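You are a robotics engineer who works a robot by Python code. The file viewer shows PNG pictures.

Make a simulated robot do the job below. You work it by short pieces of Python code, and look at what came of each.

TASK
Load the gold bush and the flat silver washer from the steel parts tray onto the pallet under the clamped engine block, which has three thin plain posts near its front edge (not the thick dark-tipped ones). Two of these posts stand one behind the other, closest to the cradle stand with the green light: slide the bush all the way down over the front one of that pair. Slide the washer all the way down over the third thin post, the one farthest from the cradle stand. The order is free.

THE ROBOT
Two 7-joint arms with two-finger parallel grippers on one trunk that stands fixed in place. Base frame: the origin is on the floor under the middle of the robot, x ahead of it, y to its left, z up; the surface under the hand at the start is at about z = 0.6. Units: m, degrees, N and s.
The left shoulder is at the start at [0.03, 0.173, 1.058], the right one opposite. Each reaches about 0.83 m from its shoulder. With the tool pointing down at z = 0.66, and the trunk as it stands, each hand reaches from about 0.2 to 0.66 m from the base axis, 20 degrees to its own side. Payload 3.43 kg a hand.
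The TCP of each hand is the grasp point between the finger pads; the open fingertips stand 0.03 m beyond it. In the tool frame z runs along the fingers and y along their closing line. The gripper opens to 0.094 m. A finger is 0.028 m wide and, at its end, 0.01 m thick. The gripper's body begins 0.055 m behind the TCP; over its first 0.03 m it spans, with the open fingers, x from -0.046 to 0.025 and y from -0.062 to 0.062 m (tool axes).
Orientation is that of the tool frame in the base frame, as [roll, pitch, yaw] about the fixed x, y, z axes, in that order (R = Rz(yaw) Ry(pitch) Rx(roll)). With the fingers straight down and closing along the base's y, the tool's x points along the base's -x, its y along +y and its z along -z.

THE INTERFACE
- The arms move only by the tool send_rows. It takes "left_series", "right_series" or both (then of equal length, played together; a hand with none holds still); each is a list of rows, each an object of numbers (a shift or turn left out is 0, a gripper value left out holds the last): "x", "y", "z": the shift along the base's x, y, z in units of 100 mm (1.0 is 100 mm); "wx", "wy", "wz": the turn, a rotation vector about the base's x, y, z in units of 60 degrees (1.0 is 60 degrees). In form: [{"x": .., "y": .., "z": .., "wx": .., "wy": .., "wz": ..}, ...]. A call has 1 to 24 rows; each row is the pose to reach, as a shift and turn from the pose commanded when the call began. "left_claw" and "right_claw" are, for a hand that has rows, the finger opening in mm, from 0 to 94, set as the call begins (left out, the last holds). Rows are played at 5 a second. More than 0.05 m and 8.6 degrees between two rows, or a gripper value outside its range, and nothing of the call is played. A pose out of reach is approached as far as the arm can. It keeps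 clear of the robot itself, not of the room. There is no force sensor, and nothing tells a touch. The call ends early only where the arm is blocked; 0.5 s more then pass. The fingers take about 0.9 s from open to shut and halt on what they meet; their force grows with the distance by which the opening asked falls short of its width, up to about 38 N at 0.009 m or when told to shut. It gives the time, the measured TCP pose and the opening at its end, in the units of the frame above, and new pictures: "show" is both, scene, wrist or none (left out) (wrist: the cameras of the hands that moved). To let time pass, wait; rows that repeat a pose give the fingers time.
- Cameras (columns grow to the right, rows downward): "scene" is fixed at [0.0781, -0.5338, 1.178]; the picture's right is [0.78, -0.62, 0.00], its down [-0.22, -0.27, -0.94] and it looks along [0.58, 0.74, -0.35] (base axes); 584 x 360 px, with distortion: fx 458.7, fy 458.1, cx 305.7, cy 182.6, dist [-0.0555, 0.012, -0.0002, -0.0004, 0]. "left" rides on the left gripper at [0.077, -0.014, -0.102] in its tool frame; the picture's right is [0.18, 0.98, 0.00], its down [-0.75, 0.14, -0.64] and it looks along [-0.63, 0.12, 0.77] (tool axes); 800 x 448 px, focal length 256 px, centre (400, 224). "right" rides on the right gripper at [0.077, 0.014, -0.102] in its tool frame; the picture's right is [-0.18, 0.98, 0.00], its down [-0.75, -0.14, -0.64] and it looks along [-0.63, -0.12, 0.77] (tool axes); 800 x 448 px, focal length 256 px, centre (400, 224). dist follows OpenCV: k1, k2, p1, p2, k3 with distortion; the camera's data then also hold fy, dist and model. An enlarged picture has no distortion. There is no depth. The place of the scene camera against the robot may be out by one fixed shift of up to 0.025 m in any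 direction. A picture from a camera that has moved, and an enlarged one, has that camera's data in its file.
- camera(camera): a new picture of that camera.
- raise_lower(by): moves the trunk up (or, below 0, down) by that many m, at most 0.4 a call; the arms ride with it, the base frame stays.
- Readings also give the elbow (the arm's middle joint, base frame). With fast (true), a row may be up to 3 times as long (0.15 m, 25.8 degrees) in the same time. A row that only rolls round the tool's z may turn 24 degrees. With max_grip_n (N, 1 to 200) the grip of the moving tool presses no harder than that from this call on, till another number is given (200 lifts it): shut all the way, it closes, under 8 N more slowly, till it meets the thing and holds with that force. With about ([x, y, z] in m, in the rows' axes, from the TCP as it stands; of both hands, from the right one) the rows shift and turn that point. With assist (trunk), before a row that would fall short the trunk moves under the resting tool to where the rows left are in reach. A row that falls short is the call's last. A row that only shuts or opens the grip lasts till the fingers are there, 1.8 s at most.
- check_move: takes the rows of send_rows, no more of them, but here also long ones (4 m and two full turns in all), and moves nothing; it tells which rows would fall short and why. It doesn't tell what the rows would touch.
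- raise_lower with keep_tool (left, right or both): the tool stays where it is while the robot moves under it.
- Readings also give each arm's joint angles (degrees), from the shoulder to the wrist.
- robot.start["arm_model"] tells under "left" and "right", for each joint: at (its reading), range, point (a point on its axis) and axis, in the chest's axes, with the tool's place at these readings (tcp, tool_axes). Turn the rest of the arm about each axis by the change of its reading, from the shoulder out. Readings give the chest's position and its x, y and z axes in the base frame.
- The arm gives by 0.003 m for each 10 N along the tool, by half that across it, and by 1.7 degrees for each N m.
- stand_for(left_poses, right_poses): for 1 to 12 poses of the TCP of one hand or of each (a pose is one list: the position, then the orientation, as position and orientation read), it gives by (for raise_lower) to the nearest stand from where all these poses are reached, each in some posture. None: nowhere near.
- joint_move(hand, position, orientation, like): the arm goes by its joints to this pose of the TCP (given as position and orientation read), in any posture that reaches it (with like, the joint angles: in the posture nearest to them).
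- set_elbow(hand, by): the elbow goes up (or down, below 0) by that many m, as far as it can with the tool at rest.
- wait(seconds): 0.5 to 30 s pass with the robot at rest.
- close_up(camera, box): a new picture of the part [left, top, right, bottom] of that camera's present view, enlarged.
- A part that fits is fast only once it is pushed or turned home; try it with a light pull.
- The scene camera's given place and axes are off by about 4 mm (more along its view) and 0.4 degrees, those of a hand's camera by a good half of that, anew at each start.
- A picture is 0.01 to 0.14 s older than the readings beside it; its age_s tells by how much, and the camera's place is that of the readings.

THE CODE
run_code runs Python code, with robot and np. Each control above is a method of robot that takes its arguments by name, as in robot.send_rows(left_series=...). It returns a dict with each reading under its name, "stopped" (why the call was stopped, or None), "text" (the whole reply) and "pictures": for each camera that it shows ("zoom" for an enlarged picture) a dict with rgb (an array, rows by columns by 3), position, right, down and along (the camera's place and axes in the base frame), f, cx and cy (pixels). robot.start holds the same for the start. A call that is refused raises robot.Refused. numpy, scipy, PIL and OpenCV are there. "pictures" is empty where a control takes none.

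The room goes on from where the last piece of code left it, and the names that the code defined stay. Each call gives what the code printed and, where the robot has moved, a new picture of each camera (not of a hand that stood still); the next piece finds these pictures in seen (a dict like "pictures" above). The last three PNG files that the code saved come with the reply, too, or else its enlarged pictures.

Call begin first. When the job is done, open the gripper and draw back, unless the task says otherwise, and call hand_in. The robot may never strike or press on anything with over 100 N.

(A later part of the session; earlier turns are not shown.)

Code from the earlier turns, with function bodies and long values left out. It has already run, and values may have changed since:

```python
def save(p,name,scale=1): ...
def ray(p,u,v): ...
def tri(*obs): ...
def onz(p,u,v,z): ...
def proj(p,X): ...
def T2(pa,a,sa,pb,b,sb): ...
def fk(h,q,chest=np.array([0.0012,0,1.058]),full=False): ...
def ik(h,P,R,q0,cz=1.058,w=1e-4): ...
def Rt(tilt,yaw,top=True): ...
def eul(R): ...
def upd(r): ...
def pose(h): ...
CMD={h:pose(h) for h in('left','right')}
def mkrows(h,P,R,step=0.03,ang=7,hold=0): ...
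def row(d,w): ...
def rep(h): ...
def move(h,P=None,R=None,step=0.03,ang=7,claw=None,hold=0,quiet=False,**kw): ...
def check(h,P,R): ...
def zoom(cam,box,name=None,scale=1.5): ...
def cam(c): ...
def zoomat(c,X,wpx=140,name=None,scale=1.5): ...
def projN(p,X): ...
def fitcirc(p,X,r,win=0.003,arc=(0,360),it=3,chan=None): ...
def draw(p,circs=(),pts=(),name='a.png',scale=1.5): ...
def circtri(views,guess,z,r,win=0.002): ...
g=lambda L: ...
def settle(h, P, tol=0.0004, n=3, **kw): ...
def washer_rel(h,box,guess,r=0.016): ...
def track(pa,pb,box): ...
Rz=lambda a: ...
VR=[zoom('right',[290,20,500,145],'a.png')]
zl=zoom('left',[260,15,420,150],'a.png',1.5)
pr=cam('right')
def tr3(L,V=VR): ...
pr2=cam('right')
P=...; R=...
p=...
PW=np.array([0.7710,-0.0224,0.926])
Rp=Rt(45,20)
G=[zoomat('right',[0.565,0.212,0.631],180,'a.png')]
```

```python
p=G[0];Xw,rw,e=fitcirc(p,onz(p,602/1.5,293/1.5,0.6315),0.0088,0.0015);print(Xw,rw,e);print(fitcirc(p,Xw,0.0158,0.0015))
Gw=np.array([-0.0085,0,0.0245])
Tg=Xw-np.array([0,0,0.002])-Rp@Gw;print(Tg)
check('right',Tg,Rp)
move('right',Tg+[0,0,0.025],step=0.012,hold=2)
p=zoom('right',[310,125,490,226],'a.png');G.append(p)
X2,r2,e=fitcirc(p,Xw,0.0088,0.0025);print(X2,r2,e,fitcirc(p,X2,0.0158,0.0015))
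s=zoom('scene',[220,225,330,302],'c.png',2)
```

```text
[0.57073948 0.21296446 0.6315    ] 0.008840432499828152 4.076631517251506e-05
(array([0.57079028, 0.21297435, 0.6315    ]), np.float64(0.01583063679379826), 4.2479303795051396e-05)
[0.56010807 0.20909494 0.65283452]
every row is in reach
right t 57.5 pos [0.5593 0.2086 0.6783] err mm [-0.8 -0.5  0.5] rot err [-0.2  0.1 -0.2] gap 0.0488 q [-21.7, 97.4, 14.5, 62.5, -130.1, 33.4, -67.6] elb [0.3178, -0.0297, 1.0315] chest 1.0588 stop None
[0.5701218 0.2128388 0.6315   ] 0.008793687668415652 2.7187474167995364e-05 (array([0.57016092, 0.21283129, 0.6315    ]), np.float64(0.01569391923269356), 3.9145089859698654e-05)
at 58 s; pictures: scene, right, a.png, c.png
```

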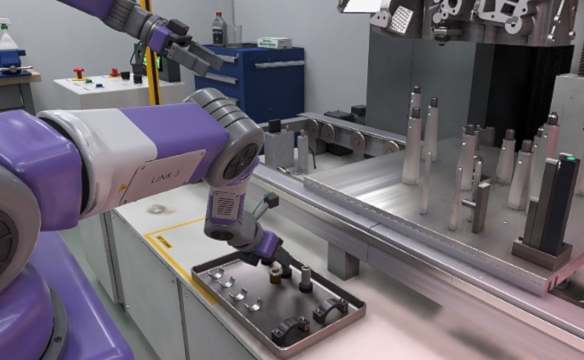

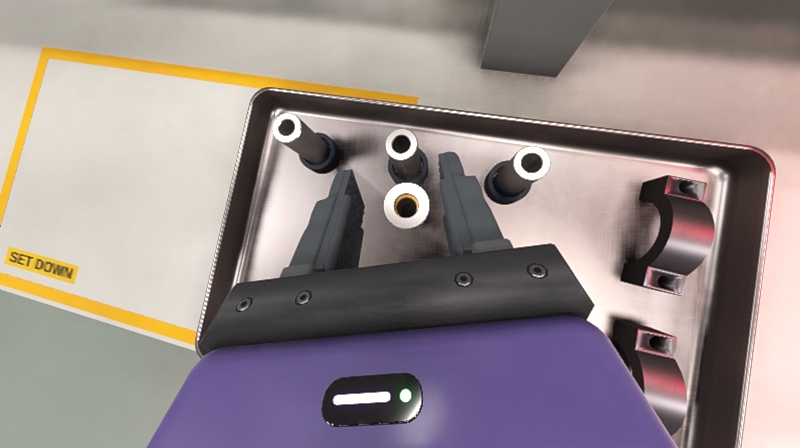

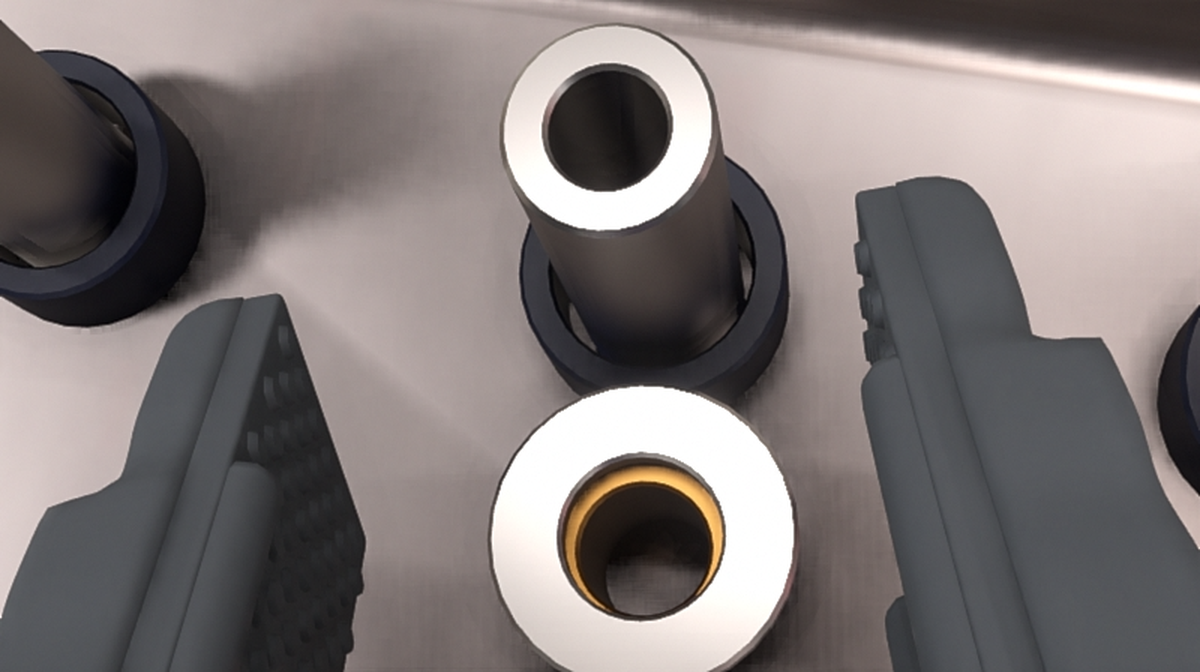

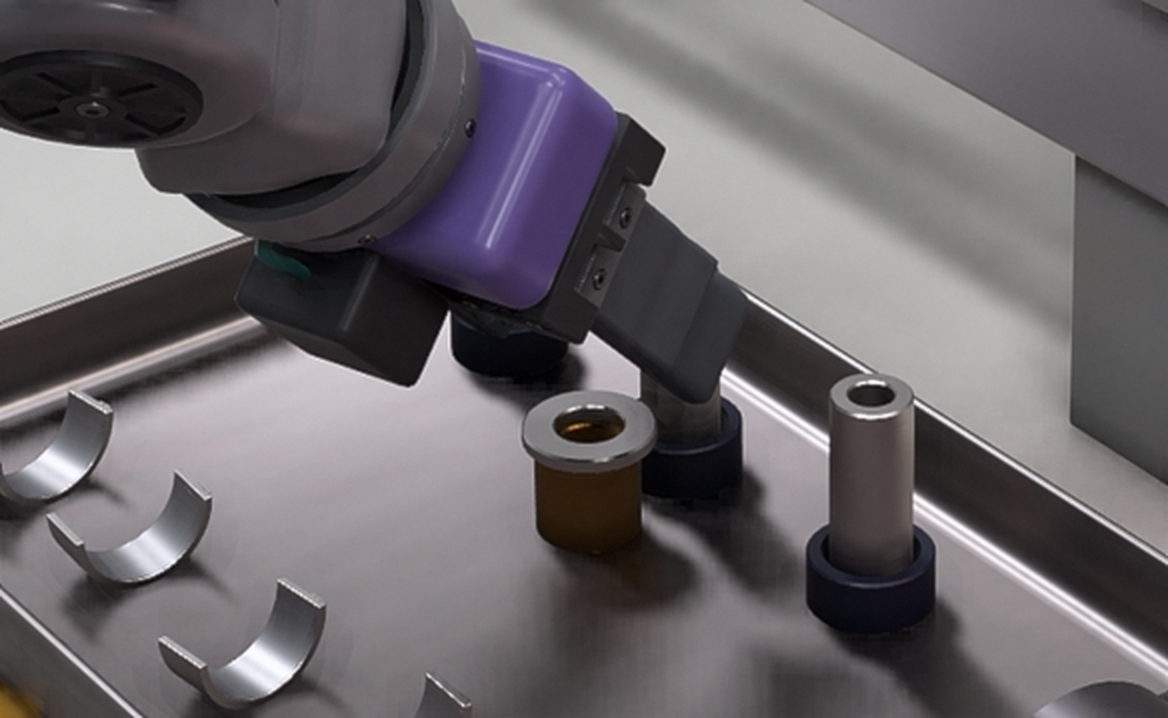

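```python
CAM_T=np.array([0.0776,0.0146,-0.1017])
def intool(p,X,rmeas,rtrue):
    # circle centre in tool frame, using the camera's own axes and the known radius
    q=(np.array(X)-p['position'])*rtrue/rmeas
    c=np.array([q@p['right'],q@p['down'],q@p['along']])
    A=np.c_[[-0.184,0.9829,0],[-0.7537,-0.1415,-0.6418],[-0.6311,-0.118,0.7667]]
    return CAM_T+A@c
Tg=np.array([0.5597,0.2090,0.6530])
move('right',Tg,step=0.006,hold=2)
p=zoom('right',[310,140,490,241],'a.png')
X2,r2,e=fitcirc(p,X2,0.0158,0.002);print(X2,r2,e,'washer top in tool',intool(p,X2,r2,0.01575))
s=zoom('scene',[220,225,330,302],'c.png',2)
```

```text
right t 59.0 pos [0.5591 0.2096 0.6526] err mm [-0.6  0.6 -0.4] rot err [-0.2  0.1 -0.2] gap 0.0488 q [-21.7, 101.9, 13.6, 57.4, -131.0, 32.0, -67.1] elb [0.3119, -0.0245, 1.0071] chest 1.0587 stop None
[0.57044642 0.21153055 0.6315    ] 0.015577578537329247 2.0925947553630808e-05 washer top in tool [-0.00710621  0.00039384  0.02414137]
at 59 s; pictures: scene, right, a.png, c.png
```

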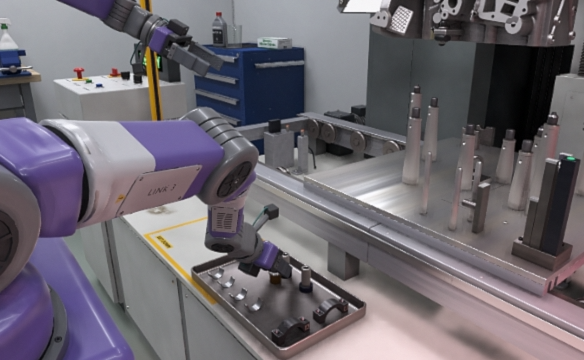

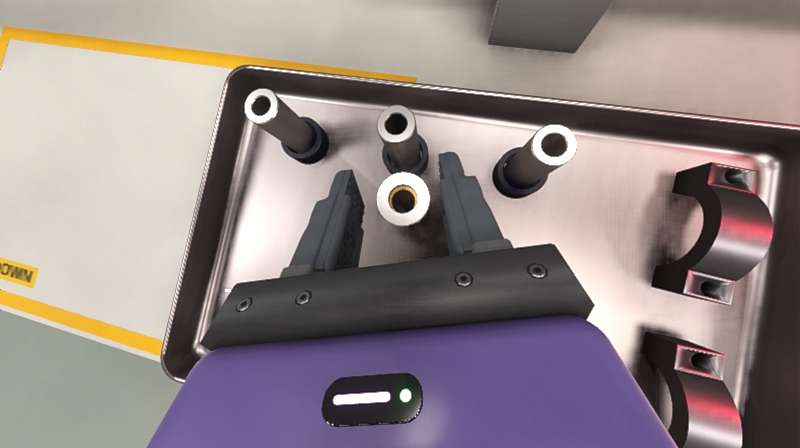

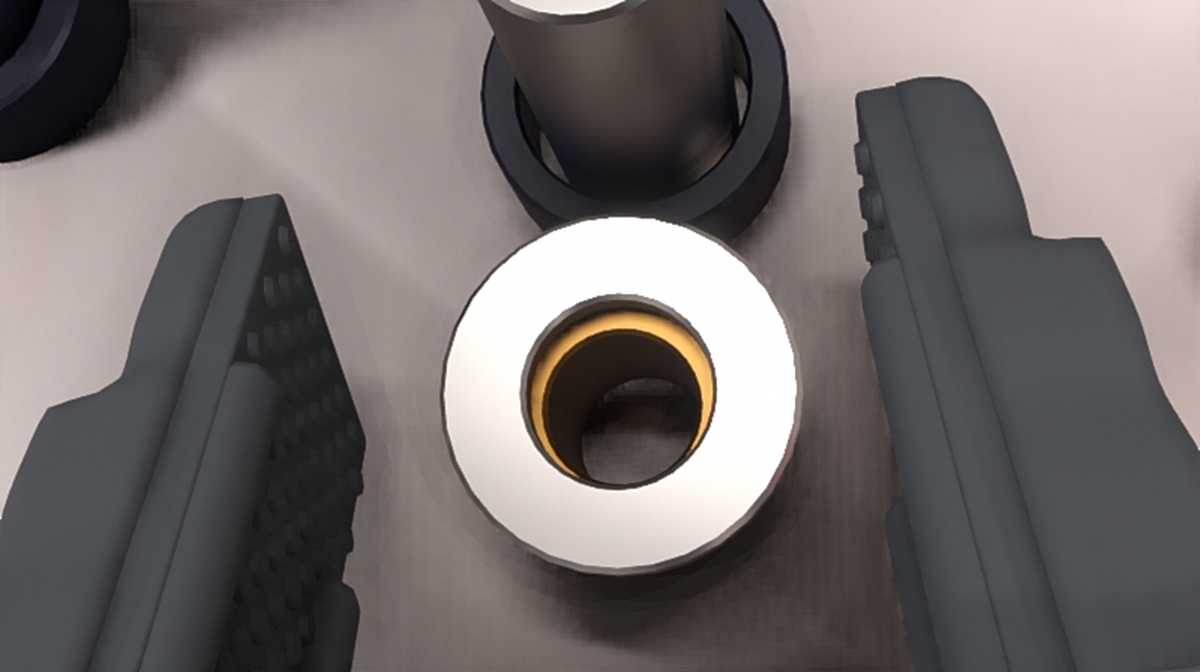

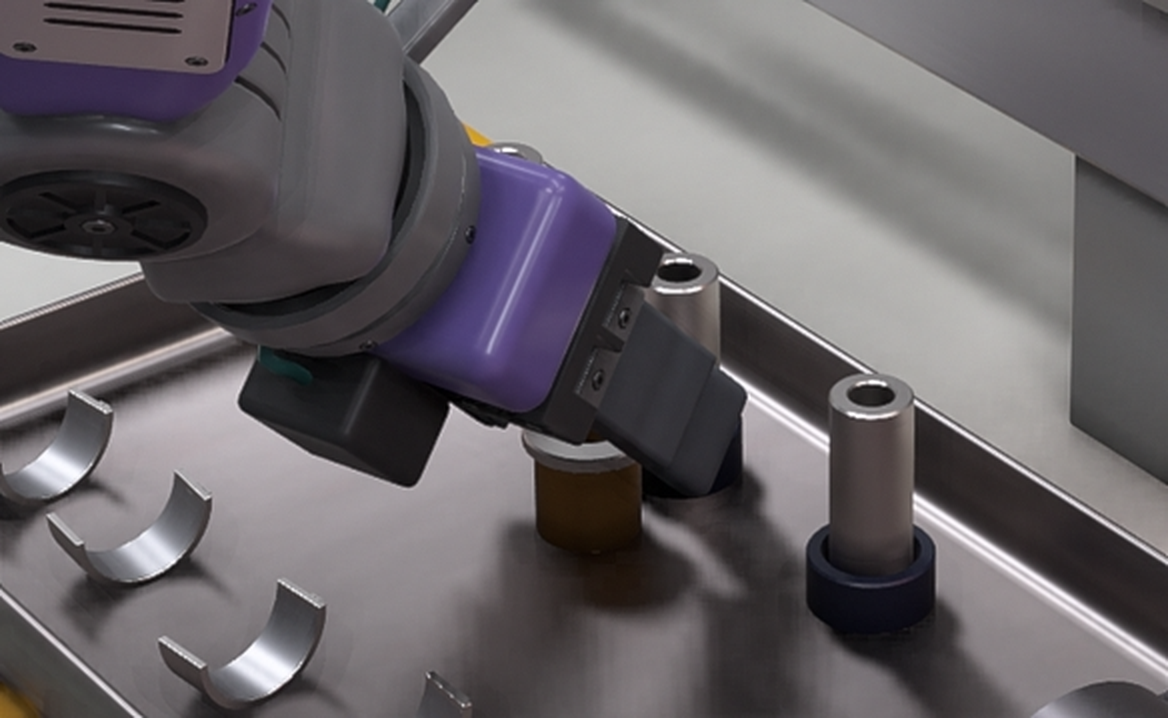

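```python
move('right',claw=0,hold=7,max_grip_n=15)
p=zoom('right',[310,140,490,241],'a.png')
move('right',Tg+[0,0,0.06],step=0.008,hold=2)
pH=zoom('right',[310,140,490,241],'b.png')
X3,r3,e=fitcirc(pH,onz(pH,620/1.5,392/1.5,0.6915),0.0088,0.0015);print(X3,r3,e,'washer top in tool',intool(pH,X3,r3,0.00885))
s=zoom('scene',[220,205,330,302],'c.png',2)
```

```text
right t 62.0 pos [0.5592 0.2096 0.6527] err mm [-0.5  0.6 -0.3] rot err [-0.2  0.1 -0.2] gap 0.031 q [-21.7, 101.9, 13.6, 57.4, -131.0, 32.0, -67.1] elb [0.313, -0.0235, 1.0086] chest 1.0587 stop None
right t 64.2 pos [0.5587 0.2078 0.7142] err mm [-1.  -1.2  1.2] rot err [-0.2  0.1 -0.2] gap 0.031 q [-22.0, 91.5, 15.6, 68.7, -128.0, 35.1, -68.8] elb [0.3246, -0.0369, 1.0611] chest 1.0568 stop None
[0.57032459 0.2129638  0.6915    ] 0.008828702921095031 1.9871648743952953e-05 washer top in tool [-0.00724208 -0.00059547  0.02443097]
at 64 s; pictures: scene, right, a.png, b.png, c.png
```

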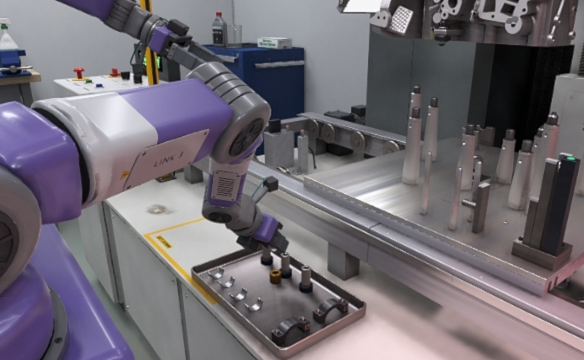

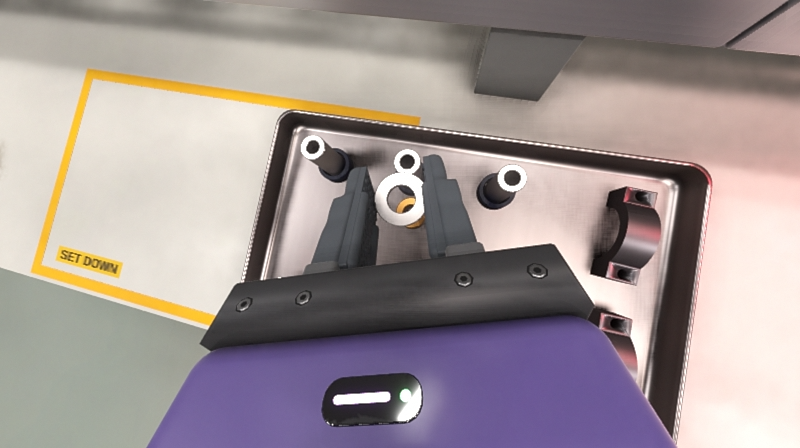

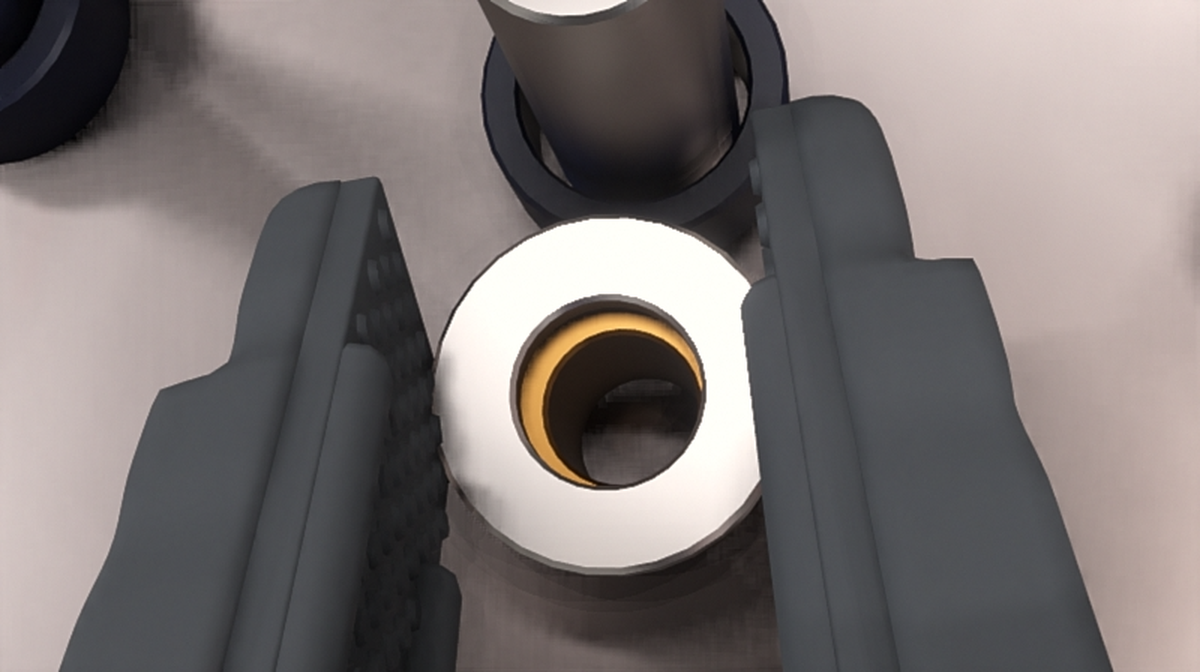

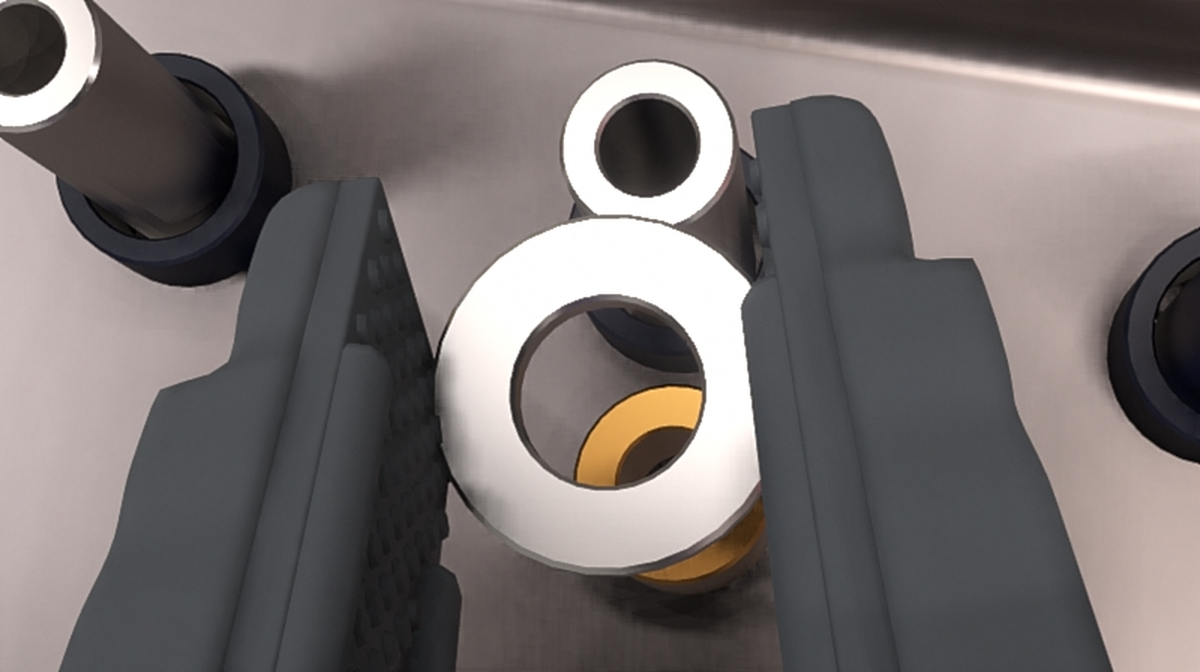

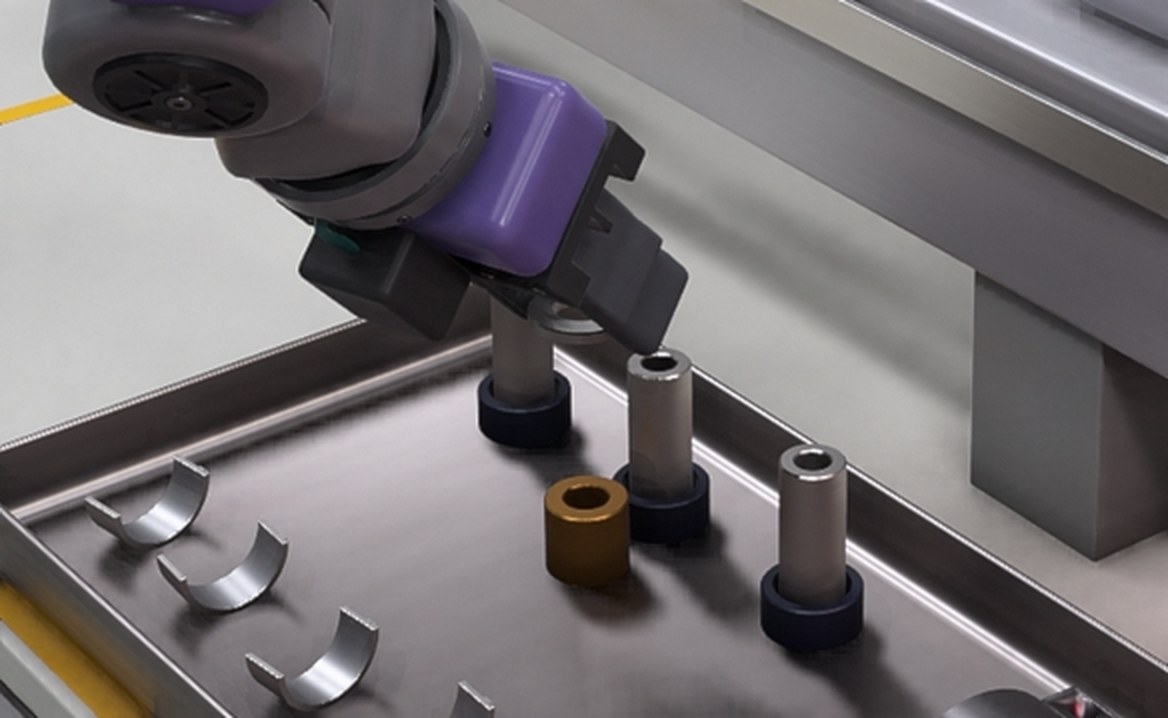

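```python
Hw=np.array([-0.0072,-0.0006,0.0244])  # washer top centre in tool
Rw=Rt(45,-3)
move('right',[0.53,0.15,0.86],step=0.025)
move('right',[0.58,0.0,0.99],Rt(45,5),step=0.025)
Tw=PW+[0,0,0.024]-Rw@Hw;print(Tw)
check('right',Tw+[0,0,0.015],Rw)
move('right',Tw+[0,0,0.015],Rw,step=0.02)
check('right',Tw+[0,0,-0.14],Rw)
move('right',Tw,Rw,step=0.008,hold=2)
p=zoom('right',[310,140,490,241],'a.png')
s=zoom('scene',[385,105,483,175],'c.png',2)
```

```text
right t 66.2 pos [0.5298 0.1511 0.8581] err mm [-0.2  1.1 -1.9] rot err [-0.1 -0.  -0.1] gap 0.031 q [-19.4, 63.3, 18.3, 98.5, -122.9, 38.5, -68.3] elb [0.3117, -0.1065, 1.2011] chest 1.0576 stop None
right t 68.4 pos [ 0.5805 -0.001   0.9896] err mm [ 0.5 -1.  -0.4] rot err [0.1 0.2 0.1] gap 0.031 q [-11.5, 40.0, 16.0, 102.7, -97.4, 35.0, -88.1] elb [0.2573, -0.1996, 1.2911] chest 1.0572 stop None
[ 0.75882303 -0.02236266  0.97234457]
every row is in reach
right t 70.9 pos [ 0.7577 -0.0242  0.988 ] err mm [-1.1 -1.8  0.7] rot err [0.1 0.1 0.1] gap 0.031 q [-9.5, 71.3, 22.7, 38.4, -71.2, 45.5, -134.7] elb [0.3381, -0.1361, 1.1489] chest 1.0573 stop None
every row is in reach
right t 71.9 pos [ 0.7583 -0.0231  0.9713] err mm [-0.5 -0.7 -1. ] rot err [0.1 0.1 0.2] gap 0.031 q [-9.2, 71.6, 21.4, 40.4, -72.2, 43.6, -132.3] elb [0.339, -0.1357, 1.1462] chest 1.0572 stop None
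at 72 s; pictures: scene, right, a.png, c.png
```

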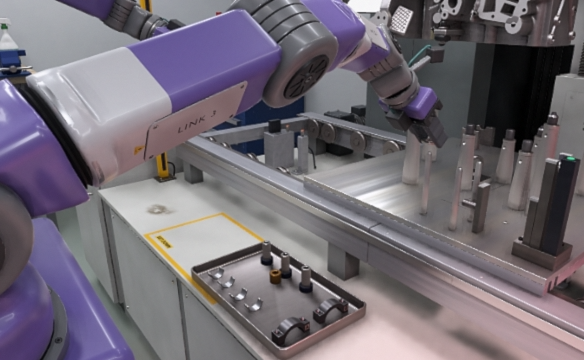

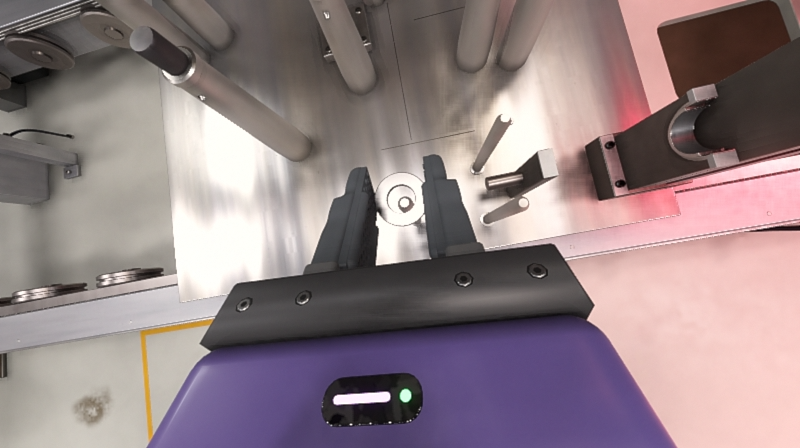

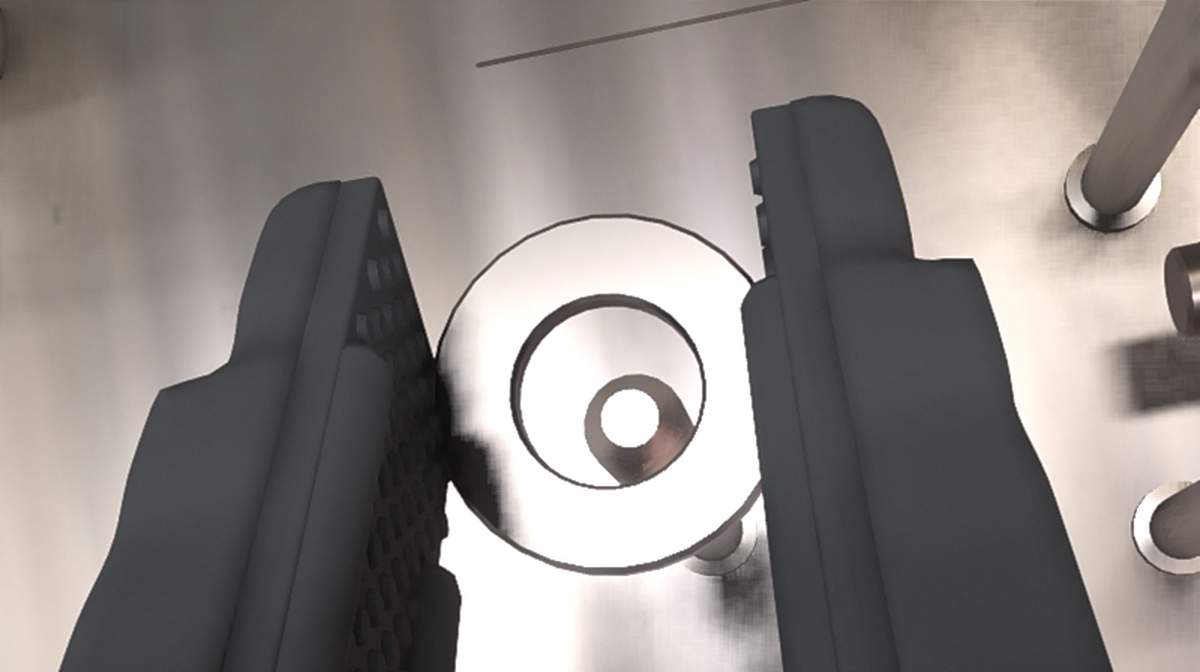

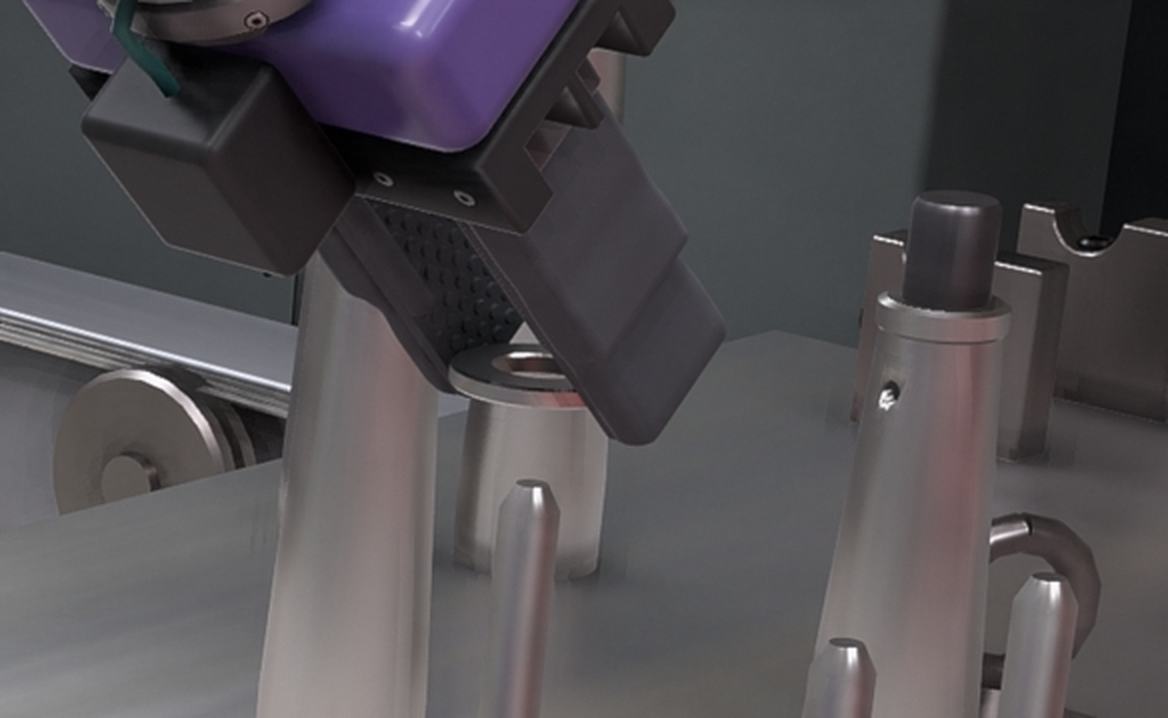

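```python
def offs(p,uvh,rh,uvt,ztip,H):
    zc=p['position'][2]+(CMD['right'][1]@(H-CAM_T))[2]
    Xh,r1,e1=fitcirc(p,onz(p,uvh[0]/1.5,uvh[1]/1.5,zc),rh,0.0008)
    Xt,r2,e2=fitcirc(p,onz(p,uvt[0]/1.5,uvt[1]/1.5,ztip),0.003,0.0012)
    print('part',Xh.round(4),round(r1,5),'tip',Xt.round(4),round(r2,5),'offset mm',((Xt-Xh)*1000).round(2),round(e1,5),round(e2,5))
    return Xt-Xh
d=offs(p,(608,391),0.0088,(630,418),PW[2],Hw)
Tw2=CMD['right'][0]+[d[0]*0.7,d[1]*0.7,-0.018]
move('right',Tw2,step=0.005,hold=2)
p=zoom('right',[310,140,490,241],'a.png')
d=offs(p,(608,391),0.0088,(613,397),PW[2],Hw)
s=zoom('scene',[385,105,483,175],'c.png',2)
```

```text
part [ 0.7703 -0.0228  0.9503] 0.00883 tip [ 0.7719 -0.0223  0.926 ] 0.00302 offset mm [  1.63   0.47 -24.3 ] 3e-05 4e-05
right t 73.2 pos [ 0.7585 -0.0219  0.9533] err mm [-1.5  0.1 -1. ] rot err [0.1 0.1 0.2] gap 0.031 q [-9.0, 73.3, 20.4, 40.2, -72.8, 42.1, -131.0] elb [0.3419, -0.1349, 1.1377] chest 1.0572 stop None
part [ 0.7701 -0.0203  0.9317] 0.00884 tip [ 0.7701 -0.021   0.926 ] 0.00302 offset mm [ 0.02 -0.72 -5.7 ] 3e-05 2e-05
at 73 s; pictures: scene, right, a.png, c.png
```

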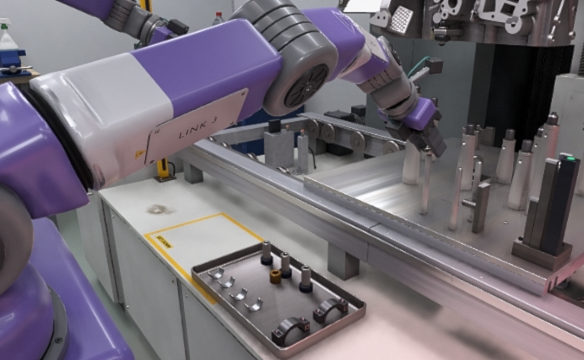

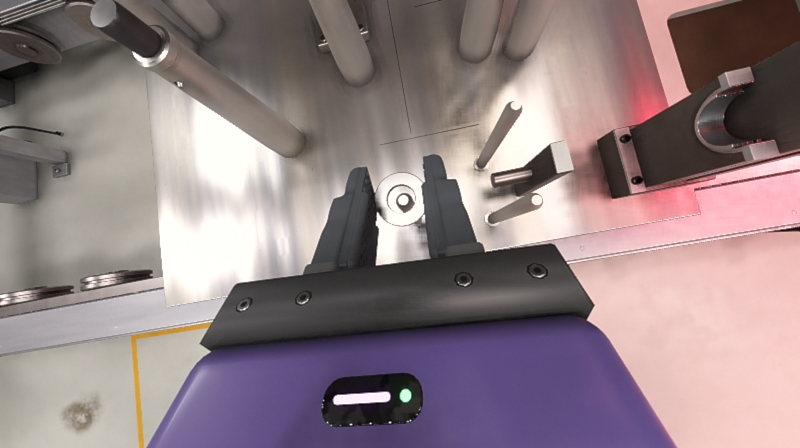

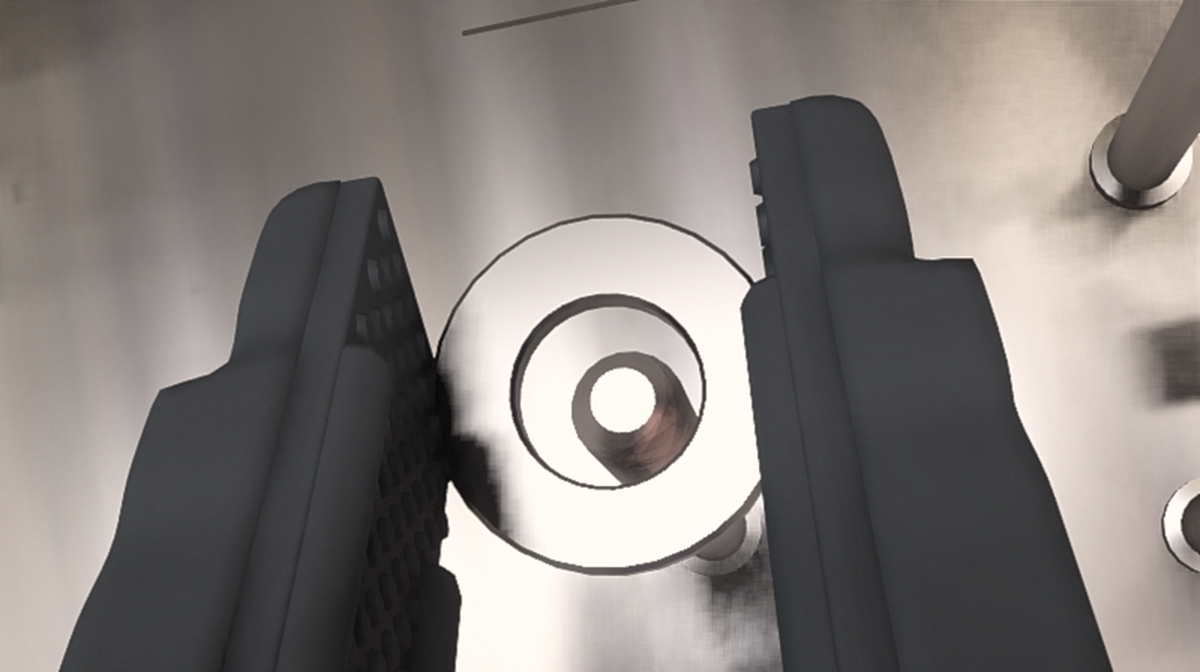

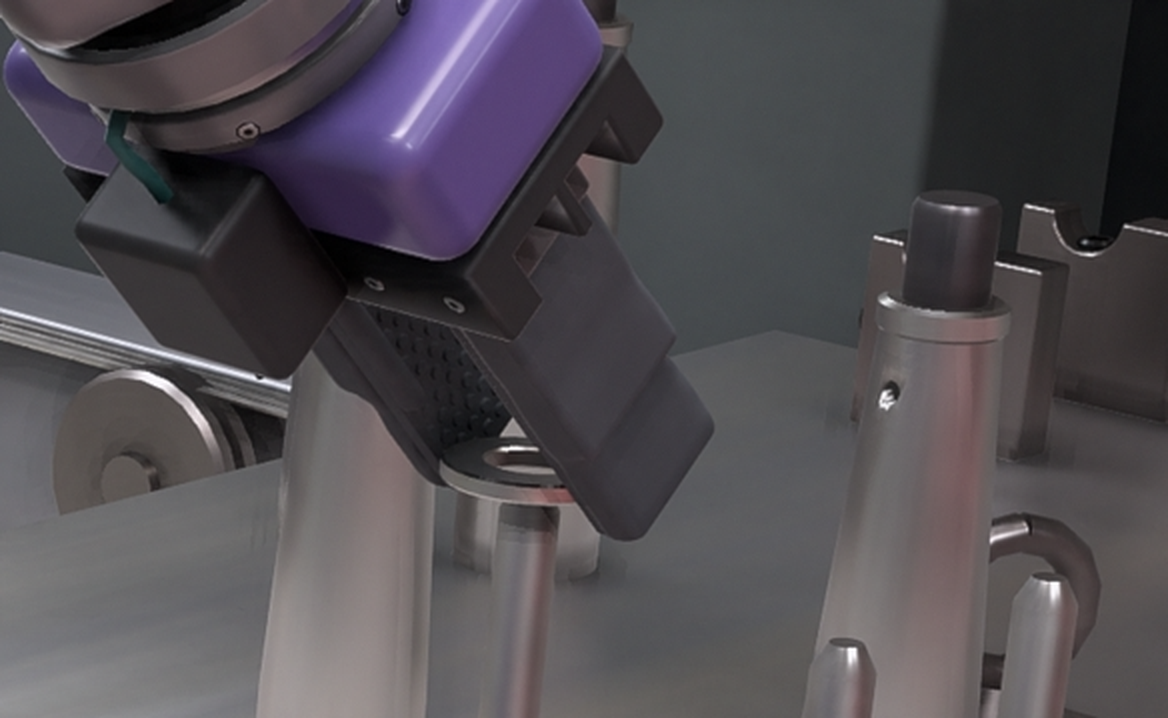

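```python
move('right',CMD['right'][0]+[0,-0.0004,-0.025],step=0.004,hold=1)
p=zoom('right',[310,140,490,241],'a.png')
print(fitcirc(p,p['position']+CMD['right'][1]@(Hw-CAM_T),0.0088,0.0008))
move('right',CMD['right'][0]+[0,0,-0.04],step=0.005,hold=1)
p=zoom('right',[280,110,500,241],'b.png')
s=zoom('scene',[350,110,510,230],'c.png',2)
```

```text
right t 75.1 pos [ 0.7588 -0.0226  0.9295] err mm [-1.2 -0.2  0.2] rot err [0.1 0.1 0.2] gap 0.031 q [-8.5, 74.8, 18.7, 41.3, -74.0, 39.5, -128.5] elb [0.3444, -0.1351, 1.1266] chest 1.0573 stop None
(array([ 0.77141374, -0.02291432,  0.90687118]), np.float64(0.008855190001339984), 4.1045778942873715e-05)
right t 77.1 pos [ 0.7603 -0.0236  0.8901] err mm [ 0.3 -1.2  0.8] rot err [0.1 0.1 0.1] gap 0.031 q [-8.0, 78.5, 16.5, 40.5, -75.5, 36.2, -125.6] elb [0.3486, -0.1356, 1.1028] chest 1.0572 stop None
at 77 s; pictures: scene, right, a.png, b.png, c.png
```

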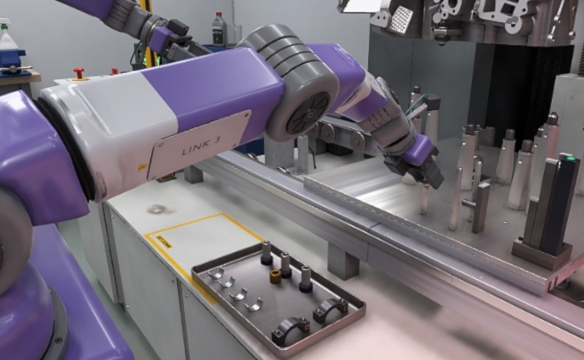

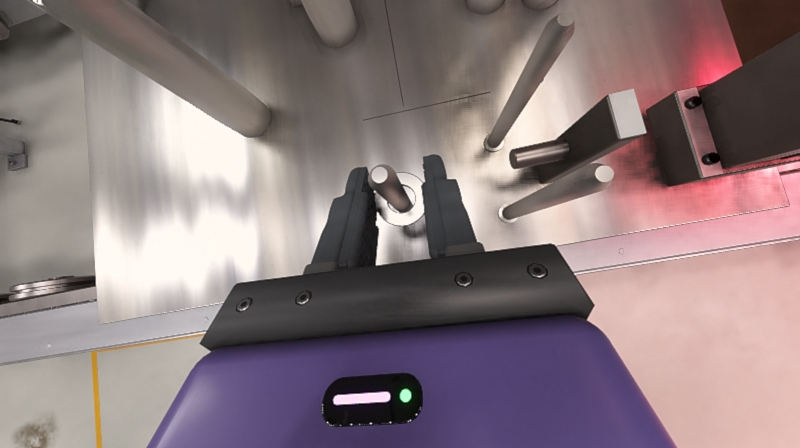

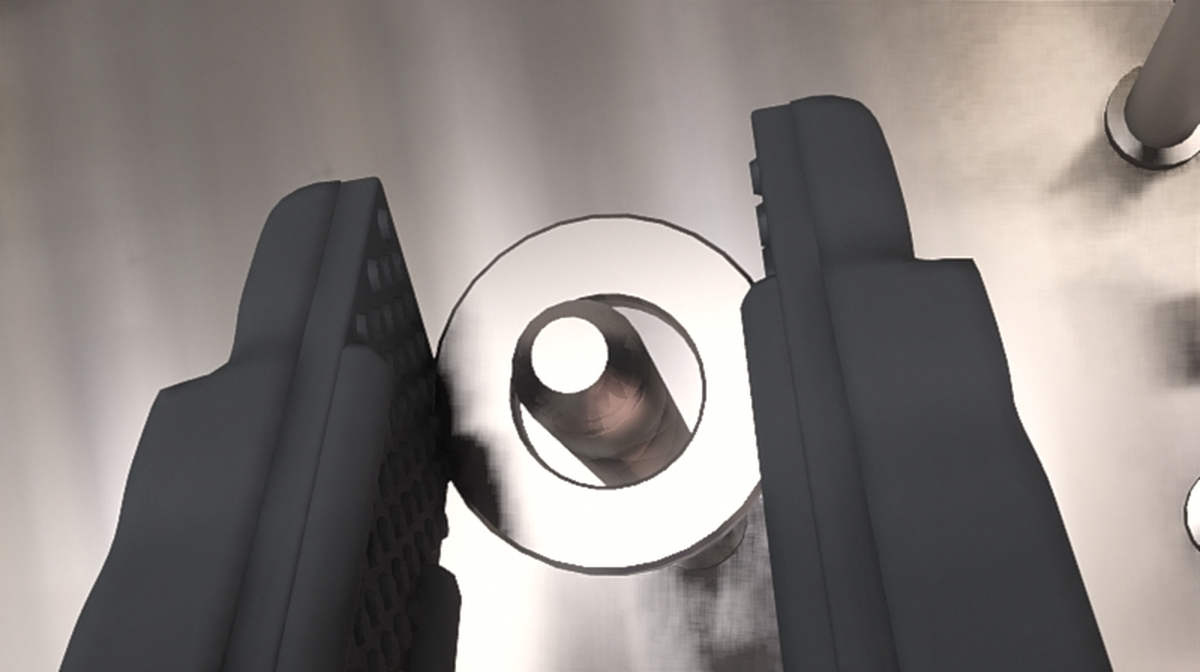

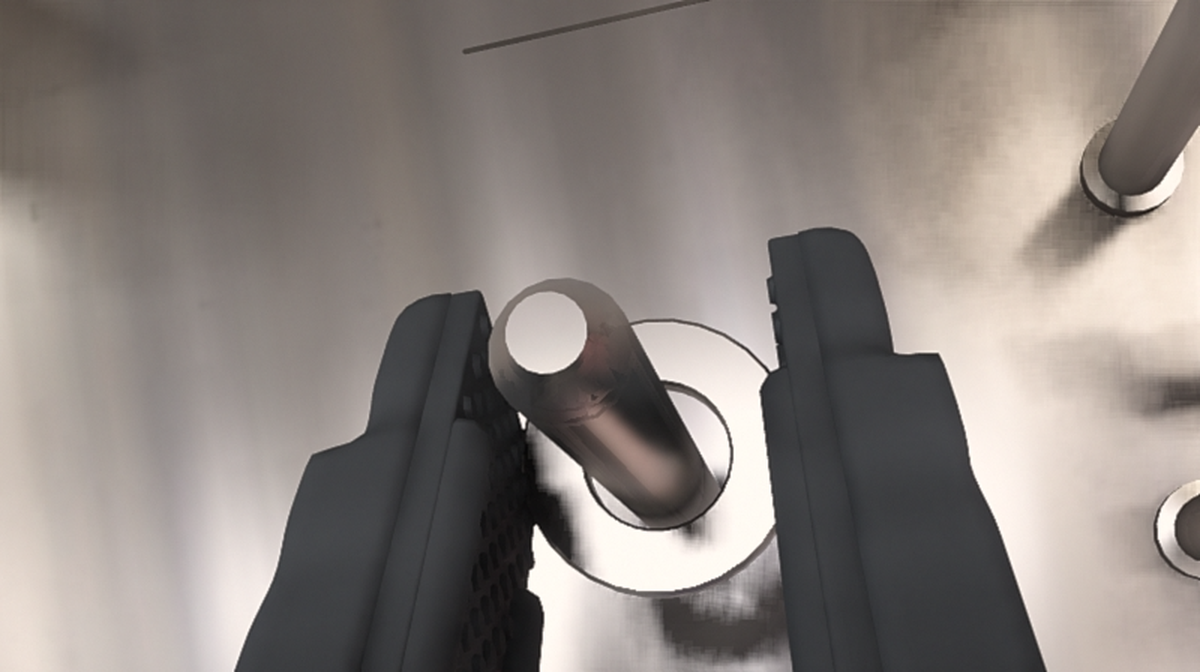

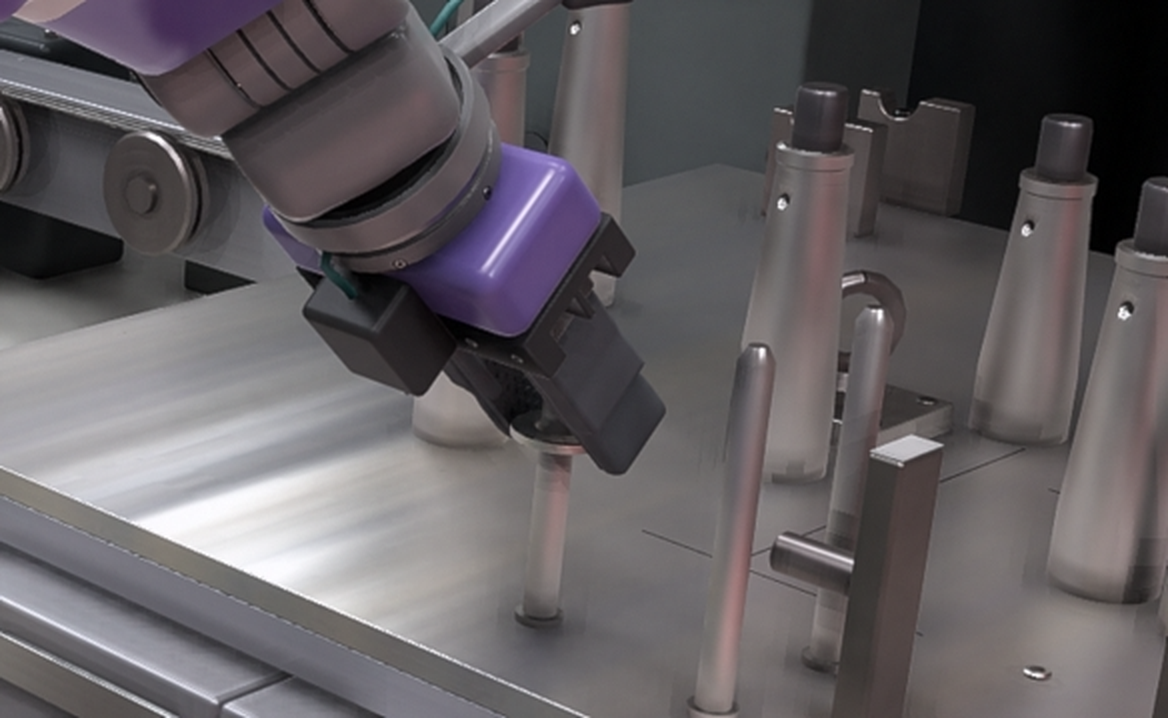

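```python
c=CMD['right'][0].copy()
move('right',[c[0]-0.0003,c[1]+0.0003,0.845],step=0.005,hold=1)
s=zoom('scene',[375,160,473,230],'a.png',2)
move('right',[c[0]-0.0003,c[1]+0.0003,0.833],step=0.003,hold=2)
p=zoom('right',[280,110,500,241],'b.png')
s=zoom('scene',[375,160,473,230],'c.png',2)
```

```text
right t 79.2 pos [ 0.761  -0.0226  0.8443] err mm [ 1.3 -0.5 -0.7] rot err [0.1 0.1 0.2] gap 0.031 q [-7.6, 83.6, 14.3, 37.6, -76.7, 33.1, -123.4] elb [0.3499, -0.1258, 1.0782] chest 1.0572 stop None
right t 80.7 pos [ 0.7588 -0.0216  0.8331] err mm [-0.9  0.5  0.1] rot err [0.1 0.1 0.2] gap 0.031 q [-7.5, 84.7, 13.5, 37.3, -77.2, 32.1, -122.3] elb [0.35, -0.1234, 1.068] chest 1.0572 stop None
at 81 s; pictures: scene, right, a.png, b.png, c.png
```

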